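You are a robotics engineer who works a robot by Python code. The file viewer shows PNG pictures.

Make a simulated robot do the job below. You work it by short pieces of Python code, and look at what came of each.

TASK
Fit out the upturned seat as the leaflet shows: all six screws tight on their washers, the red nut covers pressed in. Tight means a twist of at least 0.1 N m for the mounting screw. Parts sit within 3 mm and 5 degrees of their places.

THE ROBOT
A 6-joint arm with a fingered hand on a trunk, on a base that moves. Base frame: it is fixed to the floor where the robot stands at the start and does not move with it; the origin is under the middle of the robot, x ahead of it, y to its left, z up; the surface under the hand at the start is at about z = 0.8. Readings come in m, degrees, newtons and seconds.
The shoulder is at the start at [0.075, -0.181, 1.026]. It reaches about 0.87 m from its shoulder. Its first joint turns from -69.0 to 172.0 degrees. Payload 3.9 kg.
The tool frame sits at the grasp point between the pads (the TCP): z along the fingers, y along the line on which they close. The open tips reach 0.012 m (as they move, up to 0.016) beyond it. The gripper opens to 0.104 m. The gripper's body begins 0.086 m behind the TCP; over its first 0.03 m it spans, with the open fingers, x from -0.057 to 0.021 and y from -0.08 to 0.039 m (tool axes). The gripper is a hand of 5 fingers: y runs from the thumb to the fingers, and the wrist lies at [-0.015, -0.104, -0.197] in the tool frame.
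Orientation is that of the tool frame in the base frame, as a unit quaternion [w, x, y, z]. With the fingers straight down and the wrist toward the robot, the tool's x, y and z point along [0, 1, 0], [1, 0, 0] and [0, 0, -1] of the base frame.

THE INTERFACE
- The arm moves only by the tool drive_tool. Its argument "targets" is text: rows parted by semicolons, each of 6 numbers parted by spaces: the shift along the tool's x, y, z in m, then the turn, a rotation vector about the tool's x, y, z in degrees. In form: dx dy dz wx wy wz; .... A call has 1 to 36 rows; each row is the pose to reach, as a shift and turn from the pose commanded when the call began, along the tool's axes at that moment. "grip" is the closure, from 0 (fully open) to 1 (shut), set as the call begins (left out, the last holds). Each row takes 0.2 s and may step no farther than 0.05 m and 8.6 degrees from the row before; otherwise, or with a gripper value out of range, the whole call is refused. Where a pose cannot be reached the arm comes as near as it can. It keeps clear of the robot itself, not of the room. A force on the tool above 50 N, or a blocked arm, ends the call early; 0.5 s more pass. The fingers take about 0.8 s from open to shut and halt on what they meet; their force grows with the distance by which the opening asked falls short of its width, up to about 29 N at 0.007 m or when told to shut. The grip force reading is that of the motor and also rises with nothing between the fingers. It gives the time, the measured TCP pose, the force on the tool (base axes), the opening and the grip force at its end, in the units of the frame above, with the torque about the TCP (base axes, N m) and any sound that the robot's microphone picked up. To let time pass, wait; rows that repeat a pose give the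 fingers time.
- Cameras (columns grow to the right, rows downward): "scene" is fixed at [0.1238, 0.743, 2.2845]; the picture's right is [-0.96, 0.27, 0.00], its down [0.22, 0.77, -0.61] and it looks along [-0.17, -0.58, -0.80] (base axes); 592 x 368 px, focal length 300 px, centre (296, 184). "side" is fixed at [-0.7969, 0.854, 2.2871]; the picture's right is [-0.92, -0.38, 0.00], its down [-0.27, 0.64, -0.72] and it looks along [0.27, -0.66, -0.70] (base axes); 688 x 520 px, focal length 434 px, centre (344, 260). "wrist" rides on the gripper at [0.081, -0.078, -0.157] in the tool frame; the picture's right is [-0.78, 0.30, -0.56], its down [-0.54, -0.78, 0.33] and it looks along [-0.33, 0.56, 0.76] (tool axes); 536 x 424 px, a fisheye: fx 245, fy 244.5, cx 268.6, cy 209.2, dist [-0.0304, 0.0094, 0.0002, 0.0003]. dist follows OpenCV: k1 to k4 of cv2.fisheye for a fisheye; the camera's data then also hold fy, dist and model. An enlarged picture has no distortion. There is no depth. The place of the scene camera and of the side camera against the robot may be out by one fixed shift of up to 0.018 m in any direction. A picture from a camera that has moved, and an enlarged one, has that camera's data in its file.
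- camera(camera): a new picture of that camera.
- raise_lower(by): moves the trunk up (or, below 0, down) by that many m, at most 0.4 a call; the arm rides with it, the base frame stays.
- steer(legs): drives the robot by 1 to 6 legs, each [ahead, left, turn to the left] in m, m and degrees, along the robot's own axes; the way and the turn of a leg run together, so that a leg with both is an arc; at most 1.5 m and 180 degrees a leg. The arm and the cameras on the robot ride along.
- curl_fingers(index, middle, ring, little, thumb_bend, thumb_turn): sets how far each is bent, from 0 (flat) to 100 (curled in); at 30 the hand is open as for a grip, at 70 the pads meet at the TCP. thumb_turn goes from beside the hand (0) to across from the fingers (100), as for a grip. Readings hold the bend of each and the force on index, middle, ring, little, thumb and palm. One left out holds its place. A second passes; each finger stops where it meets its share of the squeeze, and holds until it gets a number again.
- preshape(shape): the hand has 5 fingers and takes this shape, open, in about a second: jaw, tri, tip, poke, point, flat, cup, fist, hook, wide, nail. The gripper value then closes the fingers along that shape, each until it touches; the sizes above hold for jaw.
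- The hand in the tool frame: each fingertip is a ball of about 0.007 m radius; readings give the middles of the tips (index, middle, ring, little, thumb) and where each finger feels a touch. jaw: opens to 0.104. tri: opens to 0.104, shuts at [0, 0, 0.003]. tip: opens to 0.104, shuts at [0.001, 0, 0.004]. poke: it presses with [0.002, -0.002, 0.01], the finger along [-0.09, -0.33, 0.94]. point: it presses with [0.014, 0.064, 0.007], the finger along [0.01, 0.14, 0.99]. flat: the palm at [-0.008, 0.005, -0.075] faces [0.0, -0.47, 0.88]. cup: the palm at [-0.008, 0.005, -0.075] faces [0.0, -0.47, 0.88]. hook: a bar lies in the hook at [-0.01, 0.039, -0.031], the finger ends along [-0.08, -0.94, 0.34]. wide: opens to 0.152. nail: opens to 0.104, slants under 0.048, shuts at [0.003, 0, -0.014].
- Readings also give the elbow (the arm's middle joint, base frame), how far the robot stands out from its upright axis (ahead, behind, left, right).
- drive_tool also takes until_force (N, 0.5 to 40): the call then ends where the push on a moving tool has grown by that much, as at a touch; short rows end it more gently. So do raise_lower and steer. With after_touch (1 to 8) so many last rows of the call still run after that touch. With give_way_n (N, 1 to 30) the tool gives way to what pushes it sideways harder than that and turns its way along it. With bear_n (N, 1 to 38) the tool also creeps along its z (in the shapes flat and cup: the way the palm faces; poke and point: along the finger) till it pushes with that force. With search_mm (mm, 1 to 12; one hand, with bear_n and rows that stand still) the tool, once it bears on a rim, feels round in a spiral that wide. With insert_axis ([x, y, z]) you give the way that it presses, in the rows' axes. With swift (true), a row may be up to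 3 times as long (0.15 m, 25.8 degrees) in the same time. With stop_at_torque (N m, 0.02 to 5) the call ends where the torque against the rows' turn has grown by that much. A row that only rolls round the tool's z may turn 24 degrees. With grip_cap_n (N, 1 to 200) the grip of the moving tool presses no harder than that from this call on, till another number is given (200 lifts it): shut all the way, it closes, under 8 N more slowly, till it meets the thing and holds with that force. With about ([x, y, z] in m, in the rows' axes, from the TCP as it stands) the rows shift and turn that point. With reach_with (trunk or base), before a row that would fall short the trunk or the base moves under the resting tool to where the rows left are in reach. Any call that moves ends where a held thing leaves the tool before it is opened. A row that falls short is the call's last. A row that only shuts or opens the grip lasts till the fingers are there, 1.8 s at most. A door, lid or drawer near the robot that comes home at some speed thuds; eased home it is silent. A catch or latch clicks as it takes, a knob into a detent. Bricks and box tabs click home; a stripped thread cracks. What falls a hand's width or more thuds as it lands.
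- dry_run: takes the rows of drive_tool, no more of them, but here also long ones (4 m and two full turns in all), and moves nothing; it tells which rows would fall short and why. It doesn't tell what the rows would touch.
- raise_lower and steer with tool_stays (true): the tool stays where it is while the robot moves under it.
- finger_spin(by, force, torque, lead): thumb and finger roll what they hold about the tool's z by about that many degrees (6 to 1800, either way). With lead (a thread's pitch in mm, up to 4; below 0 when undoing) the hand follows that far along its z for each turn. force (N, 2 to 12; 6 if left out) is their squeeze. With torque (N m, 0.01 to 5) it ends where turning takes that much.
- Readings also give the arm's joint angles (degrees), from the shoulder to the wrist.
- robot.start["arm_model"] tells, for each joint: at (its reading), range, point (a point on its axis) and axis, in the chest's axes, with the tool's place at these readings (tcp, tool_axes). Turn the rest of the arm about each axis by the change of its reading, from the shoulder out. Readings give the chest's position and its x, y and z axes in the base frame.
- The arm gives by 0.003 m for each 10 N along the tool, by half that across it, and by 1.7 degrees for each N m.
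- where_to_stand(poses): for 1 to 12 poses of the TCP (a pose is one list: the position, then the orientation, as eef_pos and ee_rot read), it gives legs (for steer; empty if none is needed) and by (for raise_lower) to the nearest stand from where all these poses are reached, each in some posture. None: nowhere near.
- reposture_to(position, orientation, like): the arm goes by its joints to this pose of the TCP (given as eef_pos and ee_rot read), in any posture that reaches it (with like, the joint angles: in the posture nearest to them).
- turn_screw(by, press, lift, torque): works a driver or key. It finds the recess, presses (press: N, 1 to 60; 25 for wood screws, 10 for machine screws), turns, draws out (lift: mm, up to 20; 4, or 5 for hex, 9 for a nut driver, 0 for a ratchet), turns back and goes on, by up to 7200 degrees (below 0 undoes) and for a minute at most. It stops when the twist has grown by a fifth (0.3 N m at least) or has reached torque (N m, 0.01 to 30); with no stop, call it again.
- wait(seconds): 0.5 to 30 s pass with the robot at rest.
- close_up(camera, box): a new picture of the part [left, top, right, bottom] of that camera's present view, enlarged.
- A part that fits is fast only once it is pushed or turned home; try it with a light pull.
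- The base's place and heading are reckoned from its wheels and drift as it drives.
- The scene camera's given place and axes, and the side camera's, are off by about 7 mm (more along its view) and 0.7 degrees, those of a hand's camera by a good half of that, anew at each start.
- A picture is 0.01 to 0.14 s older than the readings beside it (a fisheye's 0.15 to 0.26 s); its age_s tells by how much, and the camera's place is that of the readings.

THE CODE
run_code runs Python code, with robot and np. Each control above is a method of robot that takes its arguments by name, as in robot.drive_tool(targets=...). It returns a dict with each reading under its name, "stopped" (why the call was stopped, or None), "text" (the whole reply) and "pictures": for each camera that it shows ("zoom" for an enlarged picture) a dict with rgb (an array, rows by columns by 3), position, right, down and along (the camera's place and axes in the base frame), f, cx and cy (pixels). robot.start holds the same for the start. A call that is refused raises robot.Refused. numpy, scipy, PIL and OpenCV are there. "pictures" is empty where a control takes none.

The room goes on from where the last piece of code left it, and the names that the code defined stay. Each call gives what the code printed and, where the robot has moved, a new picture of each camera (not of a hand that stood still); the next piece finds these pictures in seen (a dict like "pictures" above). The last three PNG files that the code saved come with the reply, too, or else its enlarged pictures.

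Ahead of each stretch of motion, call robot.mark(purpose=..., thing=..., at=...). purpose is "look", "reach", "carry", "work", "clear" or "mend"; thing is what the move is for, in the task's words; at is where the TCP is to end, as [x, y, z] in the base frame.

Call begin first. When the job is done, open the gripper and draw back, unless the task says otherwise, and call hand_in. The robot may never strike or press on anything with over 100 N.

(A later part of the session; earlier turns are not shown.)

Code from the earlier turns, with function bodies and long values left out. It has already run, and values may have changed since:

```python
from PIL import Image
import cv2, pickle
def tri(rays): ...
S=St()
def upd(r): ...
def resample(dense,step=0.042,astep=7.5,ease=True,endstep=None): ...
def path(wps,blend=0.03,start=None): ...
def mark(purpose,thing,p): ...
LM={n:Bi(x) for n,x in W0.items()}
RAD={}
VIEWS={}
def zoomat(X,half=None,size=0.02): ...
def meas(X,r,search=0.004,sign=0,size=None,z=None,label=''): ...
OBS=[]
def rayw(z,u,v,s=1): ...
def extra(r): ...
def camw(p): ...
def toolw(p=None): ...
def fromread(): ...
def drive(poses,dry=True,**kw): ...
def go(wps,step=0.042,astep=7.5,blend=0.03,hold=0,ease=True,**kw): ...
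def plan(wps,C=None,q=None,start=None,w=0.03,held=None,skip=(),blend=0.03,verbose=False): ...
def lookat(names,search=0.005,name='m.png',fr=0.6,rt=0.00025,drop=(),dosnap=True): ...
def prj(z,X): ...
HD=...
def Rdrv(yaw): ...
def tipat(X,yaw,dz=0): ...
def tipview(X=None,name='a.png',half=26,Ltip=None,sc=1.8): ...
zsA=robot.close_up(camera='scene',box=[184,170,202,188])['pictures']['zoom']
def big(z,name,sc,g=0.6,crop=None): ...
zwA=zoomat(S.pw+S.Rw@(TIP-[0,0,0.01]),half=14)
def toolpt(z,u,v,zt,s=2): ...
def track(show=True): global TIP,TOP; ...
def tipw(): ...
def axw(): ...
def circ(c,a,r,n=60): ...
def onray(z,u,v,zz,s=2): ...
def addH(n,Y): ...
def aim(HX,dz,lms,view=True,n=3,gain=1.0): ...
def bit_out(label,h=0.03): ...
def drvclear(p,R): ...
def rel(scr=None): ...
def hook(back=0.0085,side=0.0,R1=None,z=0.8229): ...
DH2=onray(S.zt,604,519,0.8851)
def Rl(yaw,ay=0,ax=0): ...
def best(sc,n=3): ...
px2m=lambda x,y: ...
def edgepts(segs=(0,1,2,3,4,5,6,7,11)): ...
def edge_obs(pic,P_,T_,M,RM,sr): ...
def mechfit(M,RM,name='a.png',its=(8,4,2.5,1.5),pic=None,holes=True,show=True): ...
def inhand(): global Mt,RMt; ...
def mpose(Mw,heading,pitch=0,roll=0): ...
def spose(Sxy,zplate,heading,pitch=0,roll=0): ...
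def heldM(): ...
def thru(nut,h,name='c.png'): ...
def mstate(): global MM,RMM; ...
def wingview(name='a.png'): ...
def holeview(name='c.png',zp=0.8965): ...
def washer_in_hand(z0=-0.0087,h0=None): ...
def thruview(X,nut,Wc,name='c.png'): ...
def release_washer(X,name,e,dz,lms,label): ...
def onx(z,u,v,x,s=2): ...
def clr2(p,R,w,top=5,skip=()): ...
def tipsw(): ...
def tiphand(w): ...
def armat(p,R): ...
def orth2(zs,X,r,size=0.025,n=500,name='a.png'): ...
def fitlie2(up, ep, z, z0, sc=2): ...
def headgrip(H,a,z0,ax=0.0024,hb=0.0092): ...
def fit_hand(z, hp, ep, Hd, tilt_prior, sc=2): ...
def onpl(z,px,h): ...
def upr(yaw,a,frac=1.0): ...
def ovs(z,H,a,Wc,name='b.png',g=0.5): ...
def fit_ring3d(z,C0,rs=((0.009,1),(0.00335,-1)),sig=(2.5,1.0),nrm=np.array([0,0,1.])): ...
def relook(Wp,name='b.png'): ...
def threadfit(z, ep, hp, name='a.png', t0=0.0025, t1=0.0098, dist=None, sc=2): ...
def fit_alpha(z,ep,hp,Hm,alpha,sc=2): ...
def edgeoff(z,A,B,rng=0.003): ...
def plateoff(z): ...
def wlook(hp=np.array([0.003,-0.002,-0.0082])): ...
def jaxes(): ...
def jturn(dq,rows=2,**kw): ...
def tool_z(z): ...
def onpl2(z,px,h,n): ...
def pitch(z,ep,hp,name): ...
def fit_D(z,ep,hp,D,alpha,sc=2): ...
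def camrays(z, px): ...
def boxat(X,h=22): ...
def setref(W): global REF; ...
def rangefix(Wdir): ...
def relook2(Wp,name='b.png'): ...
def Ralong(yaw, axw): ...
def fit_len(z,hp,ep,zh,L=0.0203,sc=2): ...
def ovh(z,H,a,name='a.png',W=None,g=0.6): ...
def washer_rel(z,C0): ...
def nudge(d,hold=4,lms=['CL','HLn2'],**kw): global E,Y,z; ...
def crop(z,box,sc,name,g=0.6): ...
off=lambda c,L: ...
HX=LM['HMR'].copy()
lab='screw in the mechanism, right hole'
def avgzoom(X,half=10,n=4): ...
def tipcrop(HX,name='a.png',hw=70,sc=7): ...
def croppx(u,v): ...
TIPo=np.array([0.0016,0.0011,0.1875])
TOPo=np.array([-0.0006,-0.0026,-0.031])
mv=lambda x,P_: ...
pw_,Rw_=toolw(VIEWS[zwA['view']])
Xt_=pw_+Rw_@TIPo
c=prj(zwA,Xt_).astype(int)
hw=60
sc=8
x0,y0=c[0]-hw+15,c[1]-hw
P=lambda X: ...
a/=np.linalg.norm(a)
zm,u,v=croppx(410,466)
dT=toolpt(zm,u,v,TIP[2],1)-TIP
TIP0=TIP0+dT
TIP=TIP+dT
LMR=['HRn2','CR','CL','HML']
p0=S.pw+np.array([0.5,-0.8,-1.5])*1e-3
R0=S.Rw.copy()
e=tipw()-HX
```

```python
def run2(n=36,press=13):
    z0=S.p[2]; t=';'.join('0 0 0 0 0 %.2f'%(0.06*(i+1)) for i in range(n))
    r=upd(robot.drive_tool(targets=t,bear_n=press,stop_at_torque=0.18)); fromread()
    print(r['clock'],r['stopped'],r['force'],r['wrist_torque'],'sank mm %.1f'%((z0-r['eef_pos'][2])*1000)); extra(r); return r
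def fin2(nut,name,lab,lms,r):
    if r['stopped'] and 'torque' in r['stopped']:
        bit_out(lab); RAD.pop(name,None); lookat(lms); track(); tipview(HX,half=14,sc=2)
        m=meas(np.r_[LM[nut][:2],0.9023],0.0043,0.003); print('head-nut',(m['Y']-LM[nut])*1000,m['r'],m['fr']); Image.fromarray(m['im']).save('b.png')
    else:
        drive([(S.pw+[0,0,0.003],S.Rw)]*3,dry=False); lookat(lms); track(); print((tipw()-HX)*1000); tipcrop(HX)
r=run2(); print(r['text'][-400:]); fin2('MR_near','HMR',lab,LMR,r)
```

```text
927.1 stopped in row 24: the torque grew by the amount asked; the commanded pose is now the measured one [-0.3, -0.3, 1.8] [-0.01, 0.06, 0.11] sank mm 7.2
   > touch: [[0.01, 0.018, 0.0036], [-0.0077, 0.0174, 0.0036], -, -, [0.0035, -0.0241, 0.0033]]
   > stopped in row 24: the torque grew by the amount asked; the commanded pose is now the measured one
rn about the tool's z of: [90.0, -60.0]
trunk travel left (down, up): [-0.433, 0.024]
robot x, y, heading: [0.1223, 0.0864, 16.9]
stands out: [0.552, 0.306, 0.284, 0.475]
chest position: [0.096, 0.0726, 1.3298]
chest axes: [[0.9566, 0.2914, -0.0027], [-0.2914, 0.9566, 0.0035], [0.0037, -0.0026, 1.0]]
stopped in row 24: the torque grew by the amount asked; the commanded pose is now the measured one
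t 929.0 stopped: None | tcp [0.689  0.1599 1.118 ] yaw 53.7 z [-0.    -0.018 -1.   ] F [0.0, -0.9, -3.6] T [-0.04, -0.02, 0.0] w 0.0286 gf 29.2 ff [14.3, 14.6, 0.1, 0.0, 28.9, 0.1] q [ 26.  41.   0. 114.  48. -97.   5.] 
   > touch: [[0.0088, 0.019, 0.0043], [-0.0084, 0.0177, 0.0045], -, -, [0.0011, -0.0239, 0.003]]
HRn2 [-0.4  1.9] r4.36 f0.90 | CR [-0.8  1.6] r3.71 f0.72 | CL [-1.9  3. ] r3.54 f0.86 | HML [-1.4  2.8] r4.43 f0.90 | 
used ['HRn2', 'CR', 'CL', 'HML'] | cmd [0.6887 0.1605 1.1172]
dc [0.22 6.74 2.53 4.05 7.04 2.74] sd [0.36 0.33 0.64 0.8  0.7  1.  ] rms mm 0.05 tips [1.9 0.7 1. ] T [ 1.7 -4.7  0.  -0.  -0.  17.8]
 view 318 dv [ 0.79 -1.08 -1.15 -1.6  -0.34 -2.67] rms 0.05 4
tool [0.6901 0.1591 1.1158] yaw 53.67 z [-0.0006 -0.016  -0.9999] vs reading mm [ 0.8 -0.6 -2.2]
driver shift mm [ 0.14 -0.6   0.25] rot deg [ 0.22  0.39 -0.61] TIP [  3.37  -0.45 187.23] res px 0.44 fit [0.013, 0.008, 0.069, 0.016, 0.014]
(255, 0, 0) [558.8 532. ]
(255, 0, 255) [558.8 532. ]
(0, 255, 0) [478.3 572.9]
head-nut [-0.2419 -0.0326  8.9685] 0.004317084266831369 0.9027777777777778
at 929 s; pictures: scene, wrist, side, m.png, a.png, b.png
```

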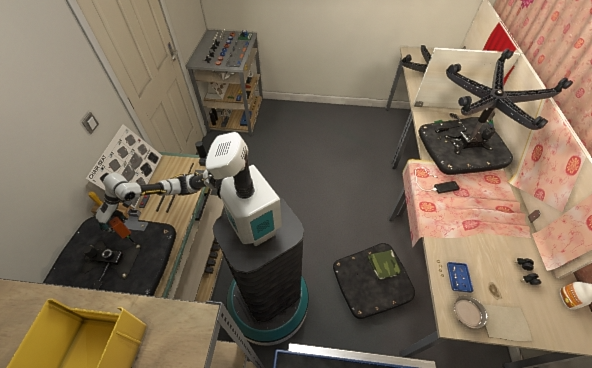

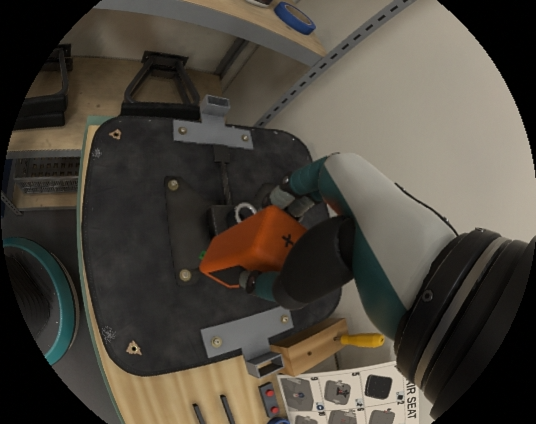

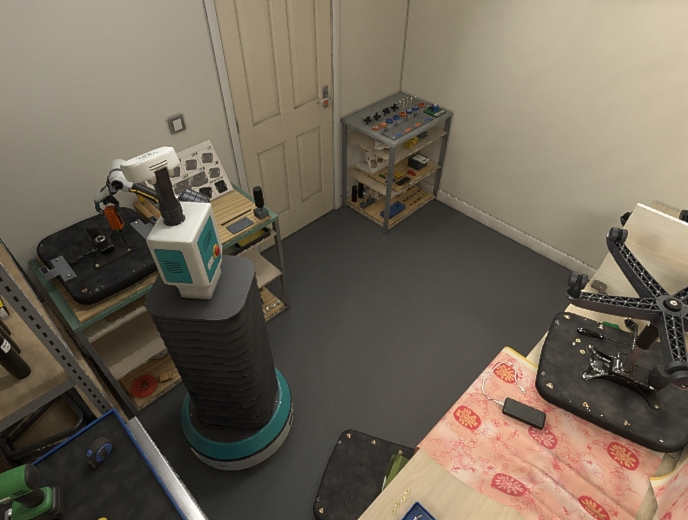

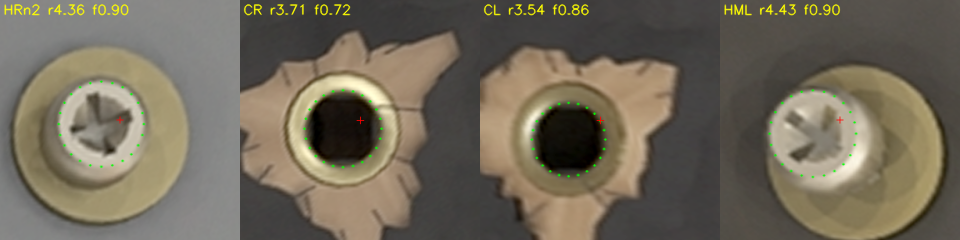

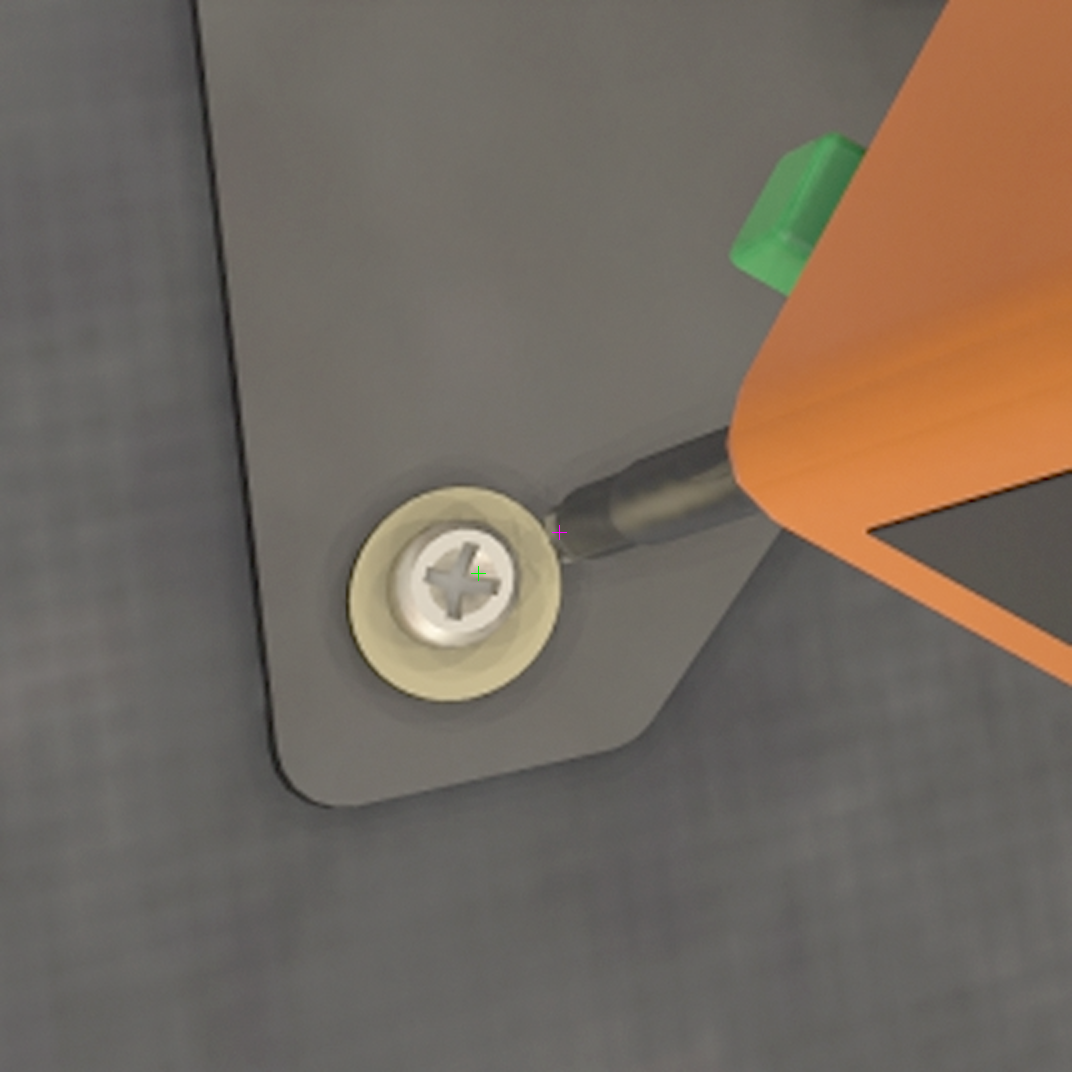

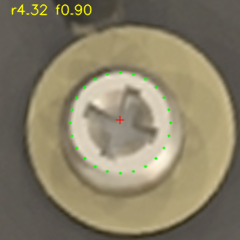

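```python
addH('HMR2',np.r_[LM['MR_near'][:2],0.9023])
HX=LM['HML'].copy(); lab='screw in the mechanism, left hole'; print(HX-LM['ML_near'])
p,R=tipat(HX,42,0.0045); wps=[(p+[0,-0.014,0.015],R),(p,R)]; print(plan(wps+[(p-[0,0,0.012],R)],w=0.015,held=HD,skip=('driver',),blend=0.01))
mark('reach',lab,p)
go(wps,step=0.028,blend=0.012,hold=4)
LML=['HMR2','CR','CL','HLn2','HLf2','HRn2']
lookat(LML); track(); e=tipw()-HX; print('tip-head',e*1000,axw()); tipcrop(HX)
```

```text
[0.0009 0.0012 0.0107]
n 6 margin 11 err 0.0002 elbow_z 1.09 maxdq 13 det -33..-15 q [ 40.   4.   0.  94.   4. -97.  -2.]
    seat -0.002(held@5), mbox 0.048(held@2), lever 0.069(held@4), sock 0.070(held@2)
t 931.4 stopped: None | tcp [0.6904 0.3129 1.0981] yaw 42.0 z [ 0.002 -0.021 -1.   ] F [0.6, -1.4, -3.0] T [-0.02, -0.03, -0.01] w 0.0286 gf 28.9 ff [14.3, 14.6, 0.0, 0.1, 28.9, 0.0] q [ 42.   3.   0.  94.   3. -99.  -2.] 
   > mean force: [0.15, -0.04, -3.25]
   > touch: [[0.009, 0.0195, 0.0039], [-0.0072, 0.0181, 0.0033], -, -, [0.001, -0.0237, 0.0033]]
HMR2 [-0.7 -0.3] r4.34 f1.00 | CL [-0.6 -0.6] r3.56 f0.96 | HLn2 [-0.7 -0.5] r4.33 f0.94 | HLf2 [-1.7 -3.9] r4.38 f0.85 | HRn2 [-0.3 -0.9] r4.33 f1.00 | 
used ['HMR2', 'CL', 'HLn2', 'HLf2', 'HRn2'] | cmd [0.6906 0.3094 1.0958]
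dc [0.21 6.76 2.53 4.08 7.02 2.73] sd [0.36 0.33 0.64 0.79 0.69 0.98] rms mm 0.05 tips [1.9 0.7 1. ] T [ 1.8 -4.5  0.  -0.  -0.  17.6]
 view 319 dv [ 0.26  0.04 -0.09  1.54 -0.68 -0.43] rms 0.02 5
tool [0.6907 0.3116 1.096 ] yaw 42.05 z [ 0.0017 -0.0185 -0.9998] vs reading mm [ 0.2 -1.2 -2.1]
driver shift mm [-0.09 -0.55  0.41] rot deg [ 0.27  0.52 -0.73] TIP [  3.58  -0.55 187.39] res px 0.76 fit [0.018, 0.012, 0.066, 0.018, 0.014]
tip-head [0.188  2.7541 4.5496] [-0.0002  0.0034 -1.    ]
tip px (428, 497) head px (399, 632)
at 931 s; pictures: scene, wrist, side, m.png, a.png
```

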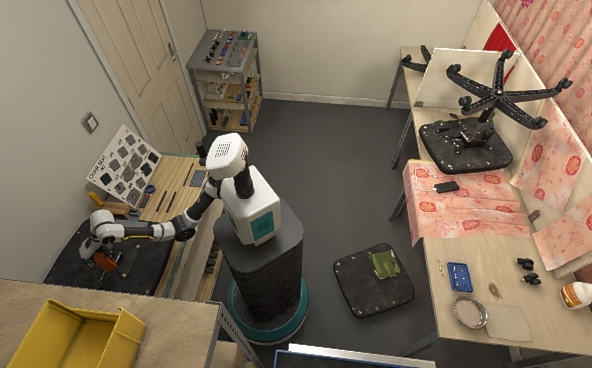

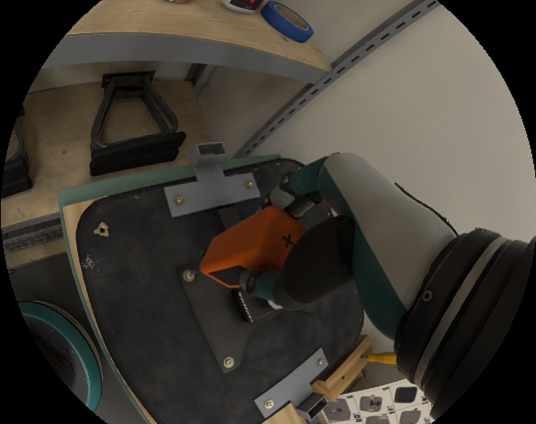

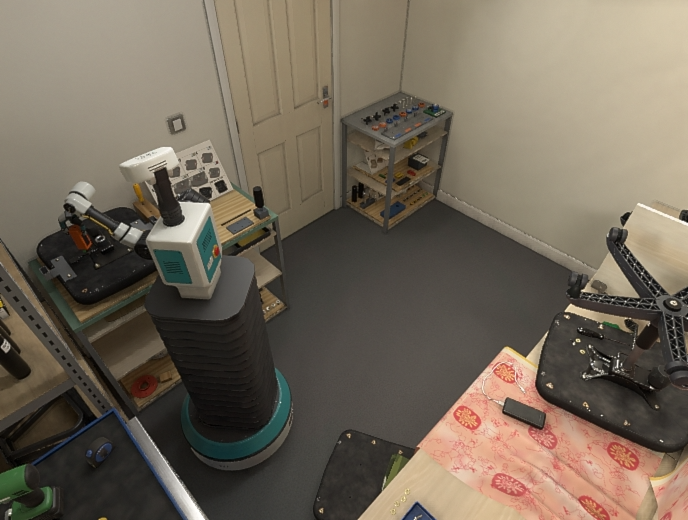

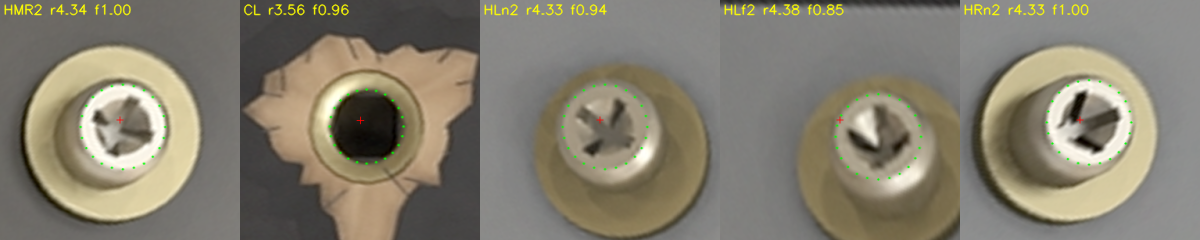

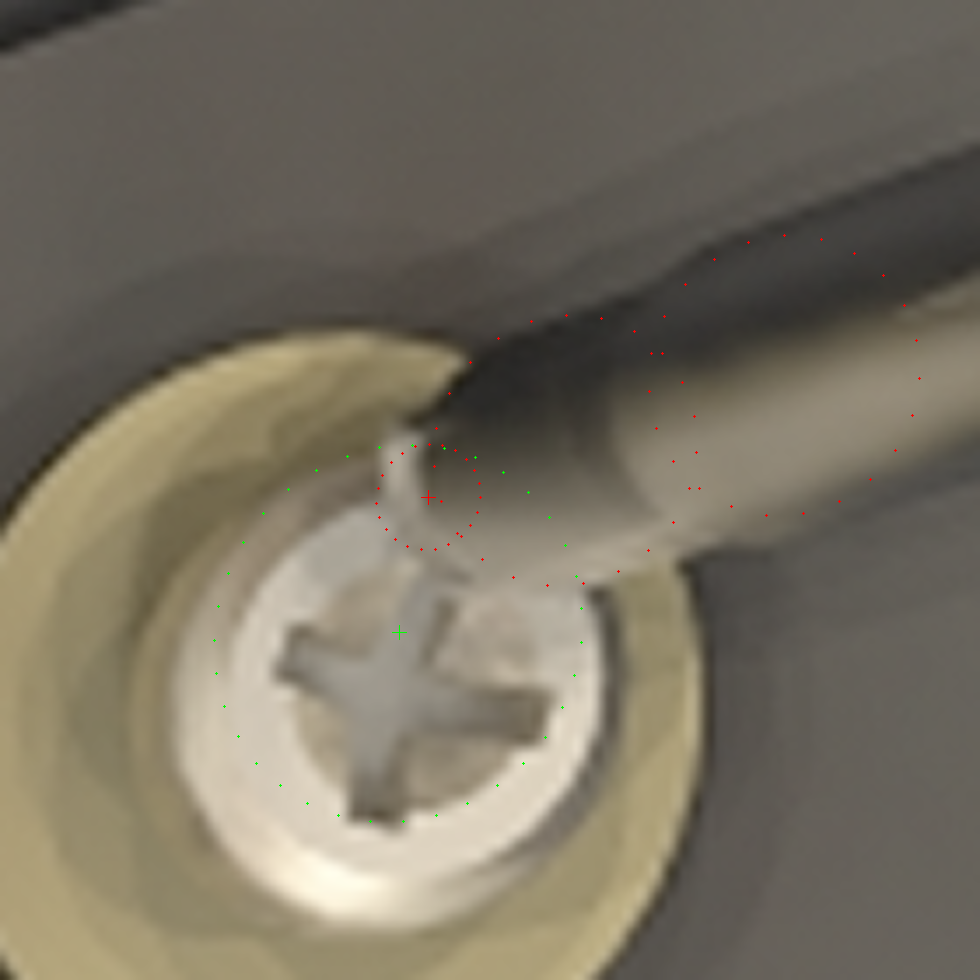

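```python
zm,u,v=croppx(415,690); r1=rayw(zm,u,v,1)
print((onray(zm,u,v,0.9068,1)-LM['ML_near'])*1000)
ob=[o for o in OBS if o[0]=='HML']; print([(o[0],o[1]) for o in ob])
rays=[r1]
for o in ob[:1]:
    oc,Rc=camw(VIEWS[o[1]]); rays.append((oc,Rc@o[2]))
X,err=tri(rays); print((X-LM['ML_near'])*1000,err)
```

```text
[-0.1032 -0.1343 13.4299]
[('HML', 316), ('HML', 317), ('HML', 318)]
[-0.0481 -0.1335 13.4531] [0.1, 0.1]
at 931 s; pictures: none, as the robot has not moved
```

```python
HX=X.copy(); OBS[:]=[o for o in OBS if o[0]!='HML']; RAD.pop('HML',None)
LML=['HMR2','CL','HLn2','HRn2']
print('tip-head',(tipw()-HX)*1000)
e=aim(HX,0.0015,LML,view=False,n=5,gain=0.8); tipcrop(HX)
```

```text
tip-head [1.0965 4.0642 1.7761]
t 932.6 stopped: None | tcp [0.6897 0.3085 1.0975] yaw 42.0 z [ 0.002 -0.019 -1.   ] F [0.5, 0.4, -3.6] T [0.03, -0.03, 0.01] w 0.0286 gf 29.4 ff [14.3, 14.6, 0.1, 0.1, 28.9, 0.0] q [  41.    3.    0.   95.    4. -100.   -2.] 
   > mean force: [0.07, 0.13, -3.15]
   > touch: [[0.0087, 0.0194, 0.0042], [-0.0084, 0.018, 0.004], -, -, [0.0002, -0.0242, 0.0034]]
HMR2 [1.  0.2] r4.34 f1.00 | CL [0.6 0.8] r3.57 f0.94 | HLn2 [1.1 1. ] r4.37 f0.88 | HRn2 [1.1 0. ] r4.33 f0.97 | 
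used ['HMR2', 'CL', 'HLn2', 'HRn2'] | cmd [0.6898 0.3084 1.0957]
dc [0.21 6.75 2.54 4.07 7.01 2.74] sd [0.36 0.33 0.64 0.79 0.69 0.97] rms mm 0.05 tips [1.9 0.7 1. ] T [ 1.7 -4.5 -0.  -0.  -0.  17.6]
 view 320 dv [-0.15 -0.02 -0.92 -1.38  1.25 -0.56] rms 0.03 4
tool [0.6904 0.3091 1.0962] yaw 42.07 z [ 0.0008 -0.0185 -0.9998] vs reading mm [ 0.7  0.5 -1.3]
driver shift mm [-0.13 -0.51  0.52] rot deg [ 0.31  0.55 -0.75] TIP [  3.64  -0.65 187.49] res px 0.89 fit [0.018, 0.011, 0.067, 0.018, 0.014]
tip-head [0.6  1.47 1.89] [-0.002  0.003 -1.   ]
tip px (430, 493) head px (401, 572)
at 933 s; pictures: scene, wrist, side, m.png, a.png
```

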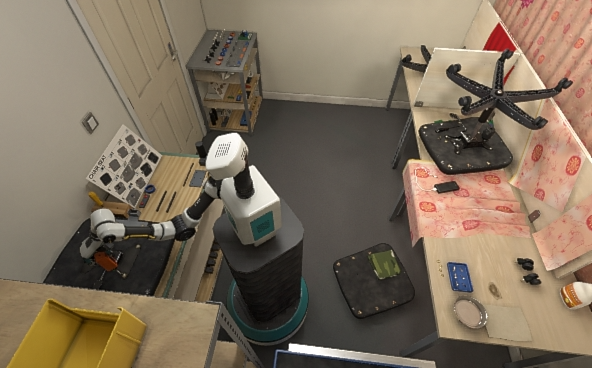

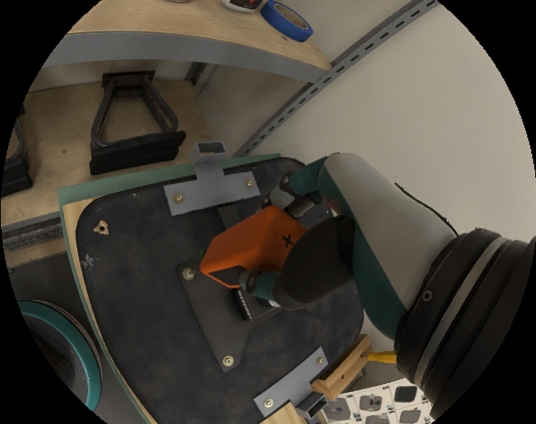

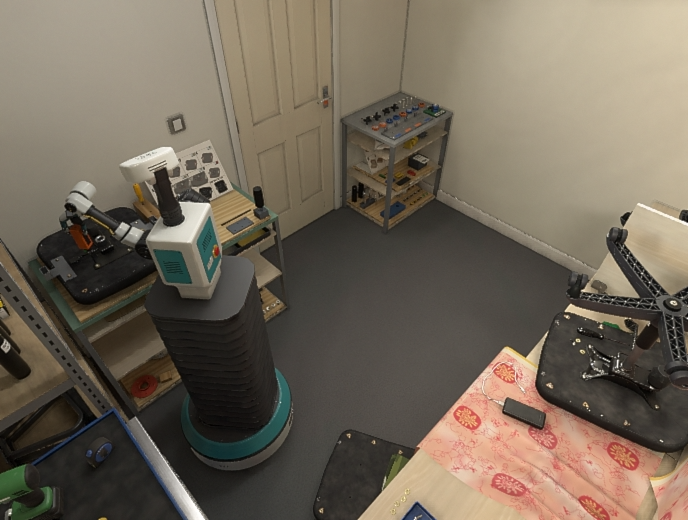

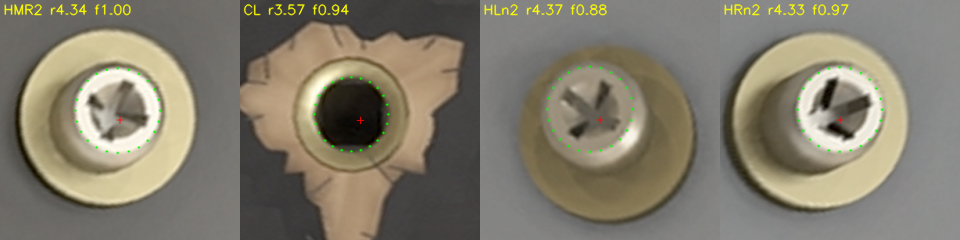

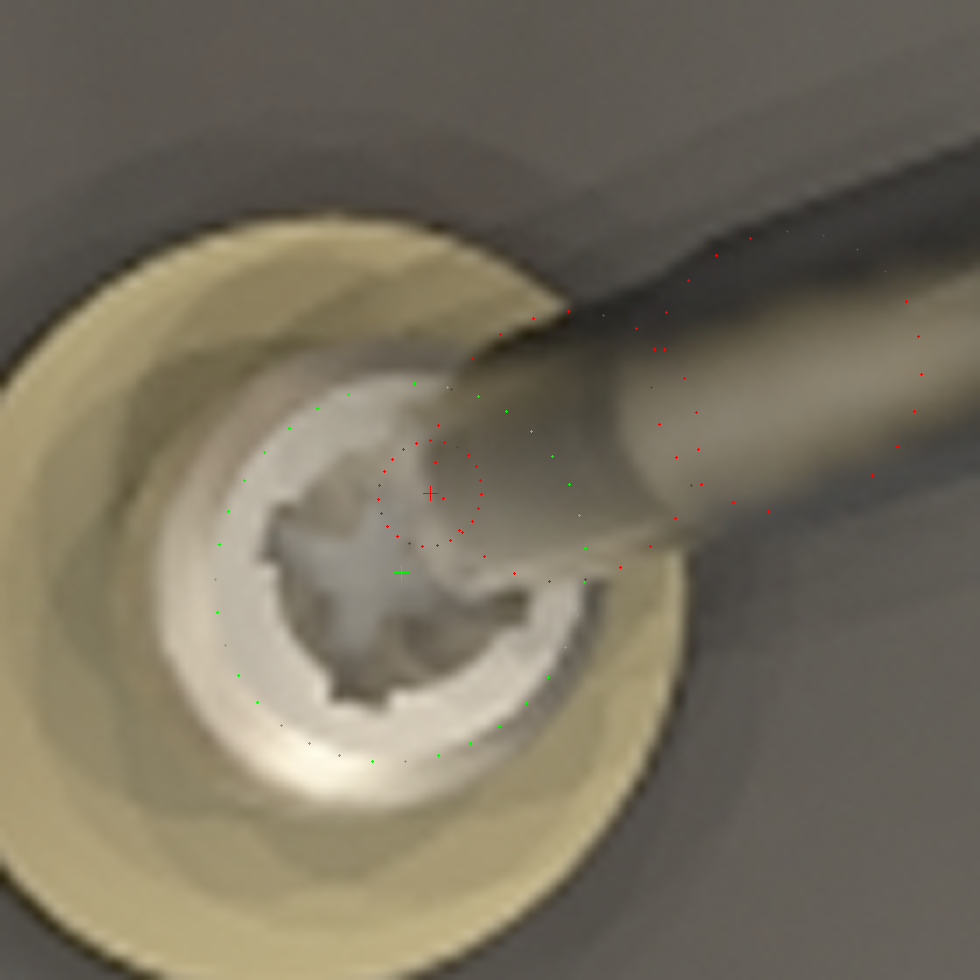

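```python
mark('work',lab,S.pw+[0,0,-0.009])
p0=S.pw+np.array([-0.8,-1.4,-0.8])*1e-3; R0=S.Rw.copy()
drive([(p0,R0)]*3,dry=False); drive([(S.pw,S.Rw)]*5,dry=False,bear_n=3)
lookat(LML); track(); e=tipw()-HX; print(e*1000,axw()); tipcrop(HX)
```

```text
t 933.2 stopped: None | tcp [0.6894 0.3074 1.0961] yaw 42.0 z [-0.001 -0.022 -1.   ] F [-0.1, -0.5, -2.7] T [-0.04, 0.01, 0.05] w 0.0288 gf 28.8 ff [14.4, 14.3, 0.0, 0.0, 28.5, 0.0] q [  41.    3.    0.   95.    4. -100.   -2.] 
   > mean force: [-0.02, 0.35, -3.38]
   > touch: [[0.0092, 0.0191, 0.0039], [-0.009, 0.018, 0.0037], -, -, [0.0009, -0.024, 0.0026]]
t 934.6 stopped: None | tcp [0.6889 0.3076 1.0945] yaw 42.0 z [ 0.002 -0.019 -1.   ] F [-0.1, -0.3, 0.9] T [-0.03, -0.02, 0.01] w 0.0289 gf 29.1 ff [15.0, 14.1, 0.1, 0.0, 29.3, 0.0] q [ 41.   3.   0.  95.   4. -99.  -2.] 
   > mean force: [0.15, 0.2, -1.59]
   > touch: [[0.0093, 0.0196, 0.0038], [-0.0087, 0.018, 0.0039], -, -, [0.0019, -0.0239, 0.0028]]
HMR2 [-0.6  0. ] r4.31 f1.00 | CL [-0.3  0.4] r3.58 f0.96 | HLn2 [-0.1  0.3] r4.32 f0.85 | HRn2 [-0.7 -0.1] r4.34 f1.00 | 
used ['HMR2', 'CL', 'HLn2', 'HRn2'] | cmd [0.6889 0.3076 1.0945]
dc [0.21 6.76 2.53 4.1  7.   2.7 ] sd [0.36 0.33 0.64 0.78 0.69 0.96] rms mm 0.05 tips [1.9 0.7 1. ] T [ 1.8 -4.6 -0.  -0.   0.  17.7]
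 view 321 dv [ 0.41 -0.13 -0.36 -0.39  0.03  1.11] rms 0.02 4
tool [0.6892 0.3071 1.093 ] yaw 42.08 z [ 0.0012 -0.0172 -0.9999] vs reading mm [ 0.2 -0.5 -1.5]
driver shift mm [ 0.6  -0.82 -0.2 ] rot deg [0.07 0.37 0.36] TIP [  3.77  -0.1  186.79] res px 0.91 fit [0.013, 0.009, 0.052, 0.018, 0.019]
[-0.2882  0.1812 -0.6242] [ 0.0041  0.0051 -1.    ]
tip px (428, 497) head px (451, 497)
at 935 s; pictures: scene, wrist, side, m.png, a.png
```

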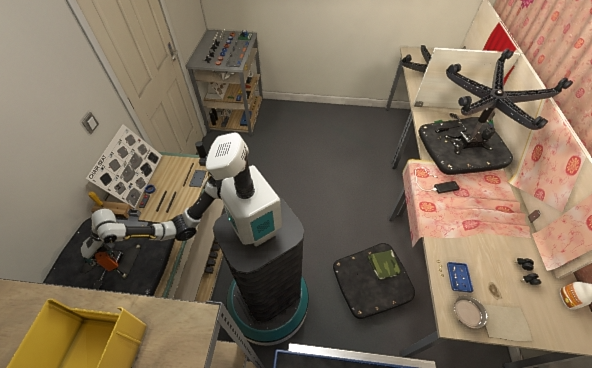

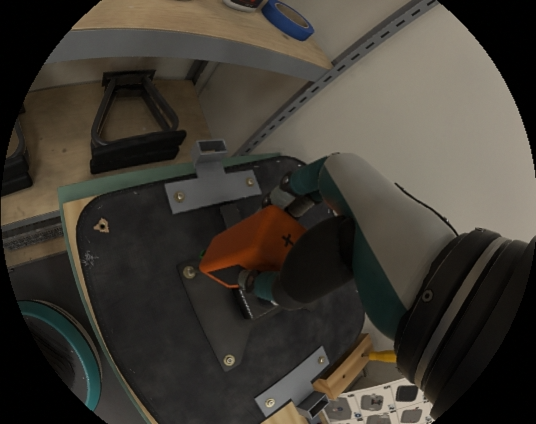

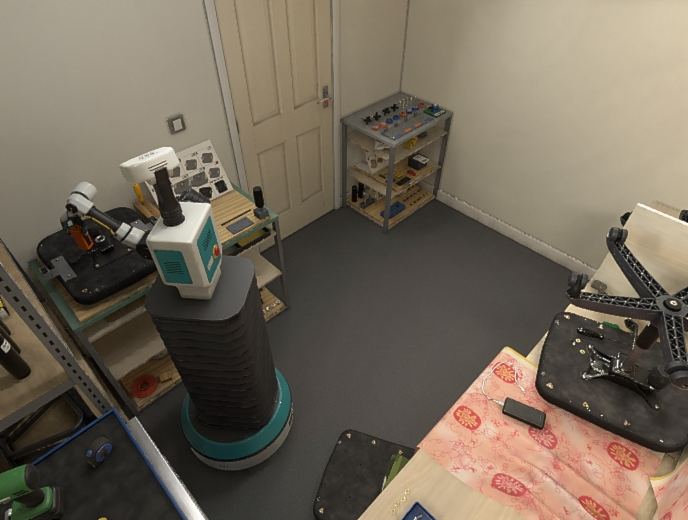

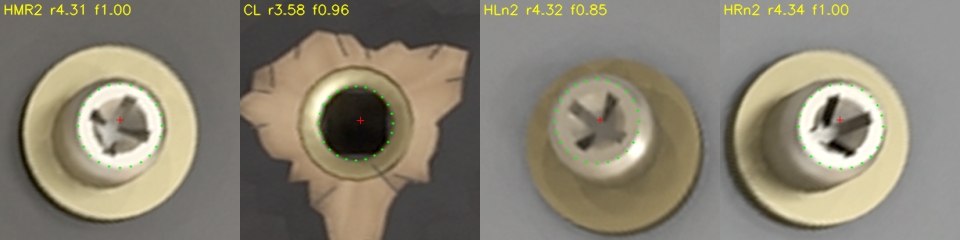

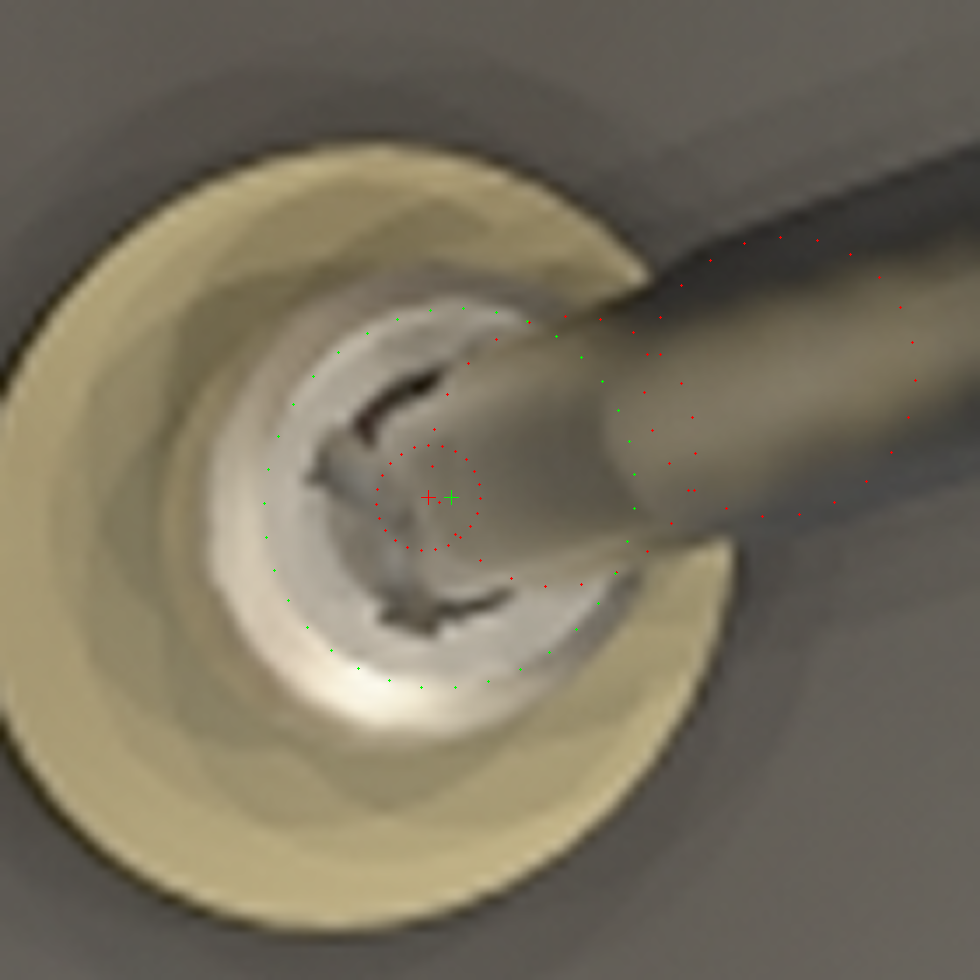

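```python
r=run2(); fin2('ML_near','HML',lab,LML,r)
```

```text
939.5 stopped in row 23: the torque grew by the amount asked; the commanded pose is now the measured one [-0.8, -0.9, 0.9] [-0.04, 0.1, 0.09] sank mm 6.5
   > touch: [[0.0084, 0.018, 0.0046], [-0.0087, 0.0197, 0.0034], -, -, [-0.0034, -0.0231, 0.0029]]
   > stopped in row 23: the torque grew by the amount asked; the commanded pose is now the measured one
t 941.3 stopped: None | tcp [0.6888 0.3087 1.117 ] yaw 41.2 z [ 0.007 -0.016 -1.   ] F [0.4, 0.0, -4.0] T [0.0, 0.0, 0.01] w 0.0291 gf 28.9 ff [13.8, 14.1, 0.0, 0.0, 28.0, 0.1] q [  43.    3.    0.   96.    3. -102.   -1.] 
   > touch: [[0.0076, 0.0189, 0.0034], [-0.0094, 0.0183, 0.0036], -, -, [-0.0007, -0.0236, 0.0035]]
HMR2 [ 0.5 -0.6] r4.37 f1.00 | CL [-0.2  0.3] r3.57 f0.92 | HLn2 [0.3 0.5] r4.33 f0.88 | HRn2 [ 0.7 -1.2] r4.35 f0.97 | 
used ['HMR2', 'CL', 'HLn2', 'HRn2'] | cmd [0.6898 0.307  1.118 ]
dc [0.21 6.76 2.54 4.11 6.98 2.7 ] sd [0.36 0.33 0.64 0.78 0.69 0.96] rms mm 0.05 tips [1.9 0.7 1. ] T [ 1.8 -4.5 -0.  -0.   0.  17.6]
 view 322 dv [ 0.32 -0.18 -1.26  0.71  0.68 -0.66] rms 0.02 4
tool [0.6899 0.3077 1.116 ] yaw 41.13 z [ 0.0058 -0.014  -0.9999] vs reading mm [ 1.1 -1.  -0.9]
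driver shift mm [-0.53 -0.31 -0.01] rot deg [ 0.43  0.56 -0.34] TIP [  3.26  -0.81 186.96] res px 0.4 fit [0.02, 0.012, 0.067, 0.017, 0.017]
(255, 0, 0) [559.1 536.2]
(255, 0, 255) [559.1 536.2]
(0, 255, 0) [466.4 578.6]
head-nut [-0.2234  0.0502  8.9521] 0.004318731336007155 0.9166666666666666
at 941 s; pictures: scene, wrist, side, m.png, a.png, b.png
```

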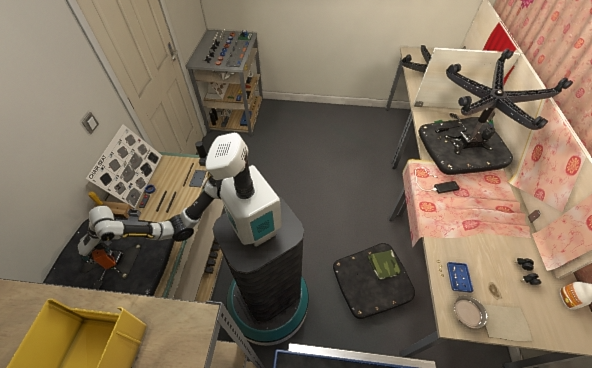

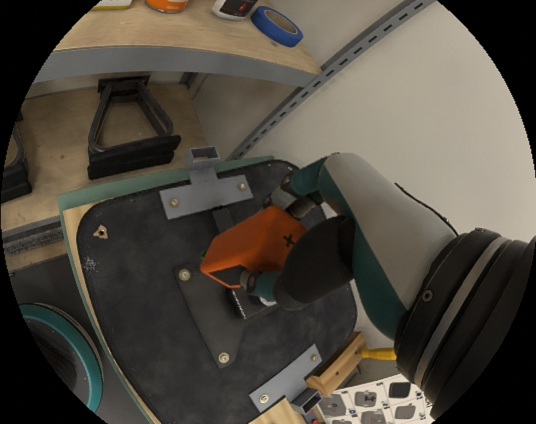

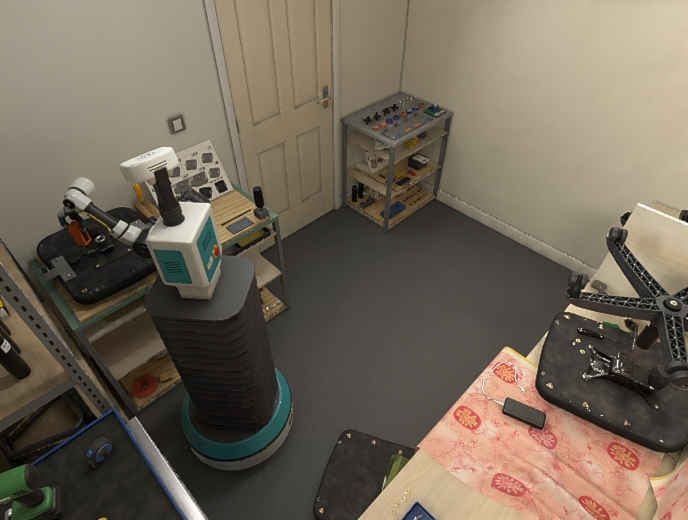

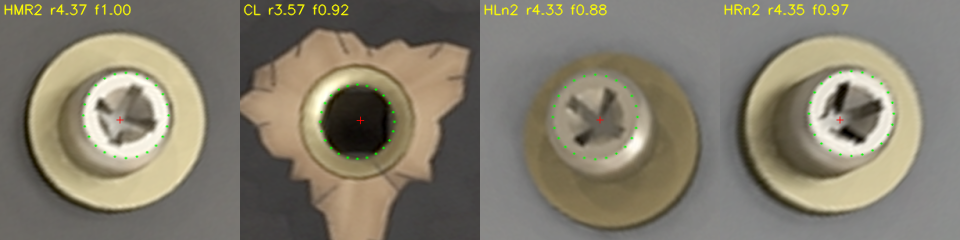

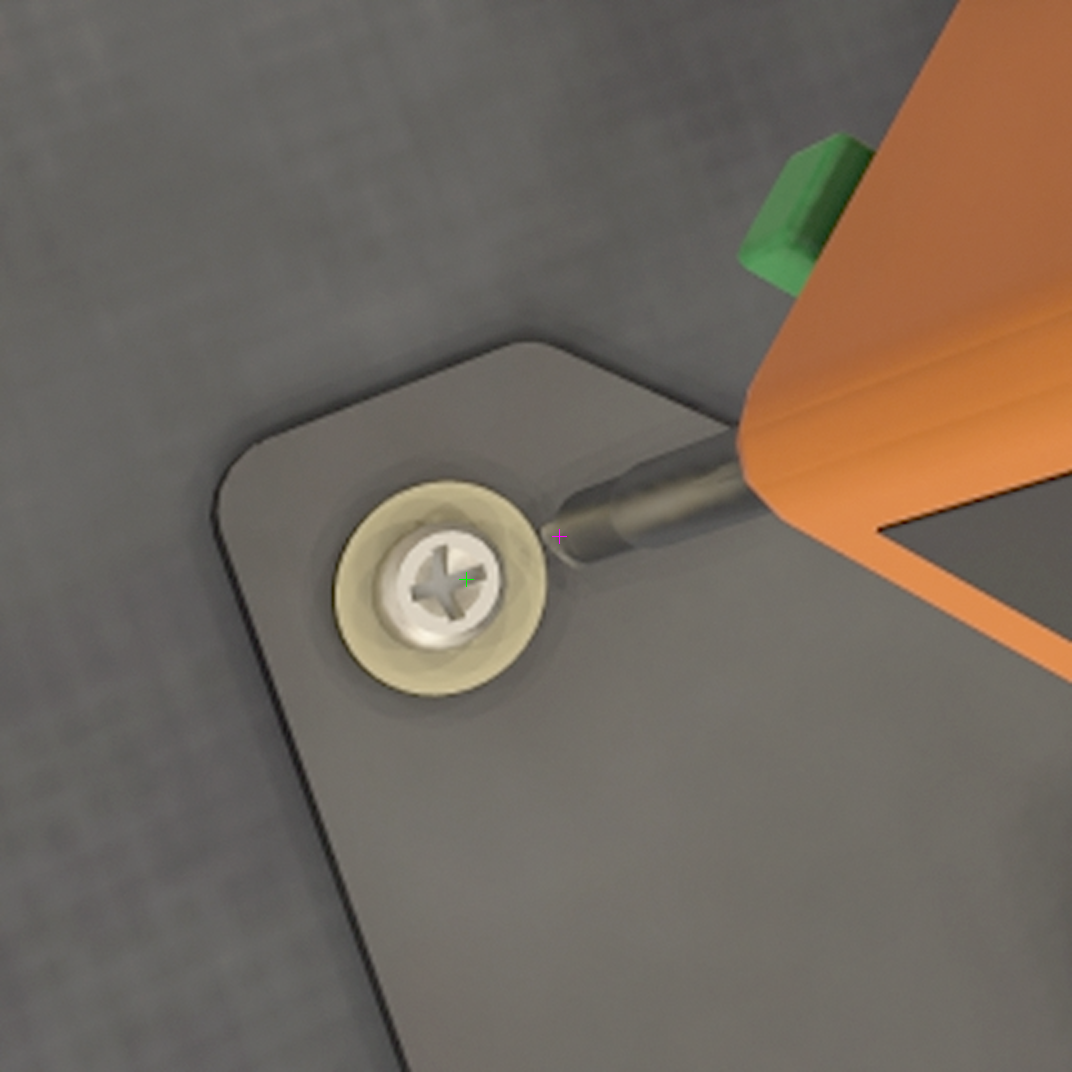

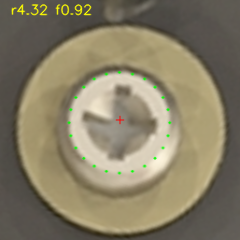

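```python
addH('HML2',np.r_[LM['ML_near'][:2],0.9023])
V322=dict(sock=zoomat(np.array([0.785,0.232,0.94]),half=30))
wps=[(np.array([0.715,0.15,1.138]),Rdrv(38)),(np.array([0.85,0.01,1.142]),Rdrv(18)),tipat(DH2+[-0.008,0.008,0.03],3),tipat(DH2+[0,0,0.006],2)]
print(plan(wps,w=0.015,held=HD,skip=('driver','block'),blend=0.025))
ps=resample(path(wps,0.025,(S.pw,S.Rw)),0.008); print(min((float(s.split('(')[0]),s) for p_,R_ in ps[:-4] for s in drvclear(p_,R_).split()[1::2]))
```

```text
n 13 margin 10 err 0.0001 elbow_z 1.10 maxdq 10 det -32..-17 q [ 49.  45.   0.  52.  22. -72.  10.]
    leaf 0.015(held@12), tubeR 0.032(held@8), seat 0.033(held@0), ydrv 0.036(held@12)
(26.2, '26.2(shaft)')
at 941 s; pictures: 3183_zoom.png
```

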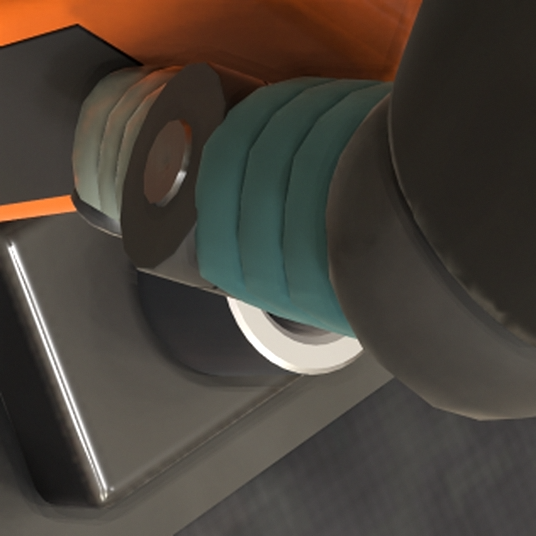

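```python
mark('carry','power driver back to its block',np.array([0.907,-0.058,1.01]))
r=go(wps,step=0.036,astep=6,blend=0.025,hold=4)
LMK=['HRn2','HRf2','HMR2','CR']
lookat(LMK); track(); print('tip-hole',(tipw()-DH2)*1000,axw().round(3)); tipview(DH2,half=14,sc=2)
```

```text
t 945.8 stopped: None | tcp [ 0.9098 -0.0574  1.0783] yaw 2.1 z [-0.013 -0.02  -1.   ] F [1.2, -0.4, -3.9] T [-0.03, 0.01, -0.01] w 0.029 gf 29.0 ff [13.2, 14.2, 0.0, 0.1, 27.3, 0.0] q [ 47.  46.   0.  55.  22. -74.  12.] 
   > mean force: [-0.28, -0.02, -3.18]
   > touch: [[0.0083, 0.0198, 0.004], [-0.0102, 0.0182, 0.0039], -, -, [0.0, -0.0229, 0.0021]]
HRn2 [-0.1 -0.5] r4.41 f1.00 | HRf2 [ 0.3 -0.6] r4.35 f0.89 | 
used ['HRn2', 'HRf2'] | cmd [ 0.9098 -0.0579  1.0781]
dc [0.21 6.75 2.54 4.11 7.   2.71] sd [0.36 0.32 0.64 0.78 0.69 0.95] rms mm 0.05 tips [1.9 0.7 1. ] T [ 1.8 -4.5 -0.  -0.   0.  17.6]
 view 323 dv [-0.19  0.35 -0.77  0.68 -0.09  0.32] rms 0.01 2
tool [ 0.9117 -0.0575  1.0767] yaw 2.06 z [-0.0136 -0.0165 -0.9998] vs reading mm [ 1.8 -0.2 -1.5]
driver shift mm [-1.01 -0.03  0.32] rot deg [ 0.66  0.63 -1.18] TIP [  3.01  -1.33 187.28] res px 0.57 fit [0.016, 0.01, 0.054, 0.03, 0.01]
tip-hole [0.644  0.4652 4.3168] [-0.008  0.003 -1.   ]
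(255, 0, 0) [558.6 525.8]
(255, 0, 255) [558.6 525.8]
(0, 255, 0) [543.1 541.1]
at 946 s; pictures: scene, wrist, side, m.png, a.png
```

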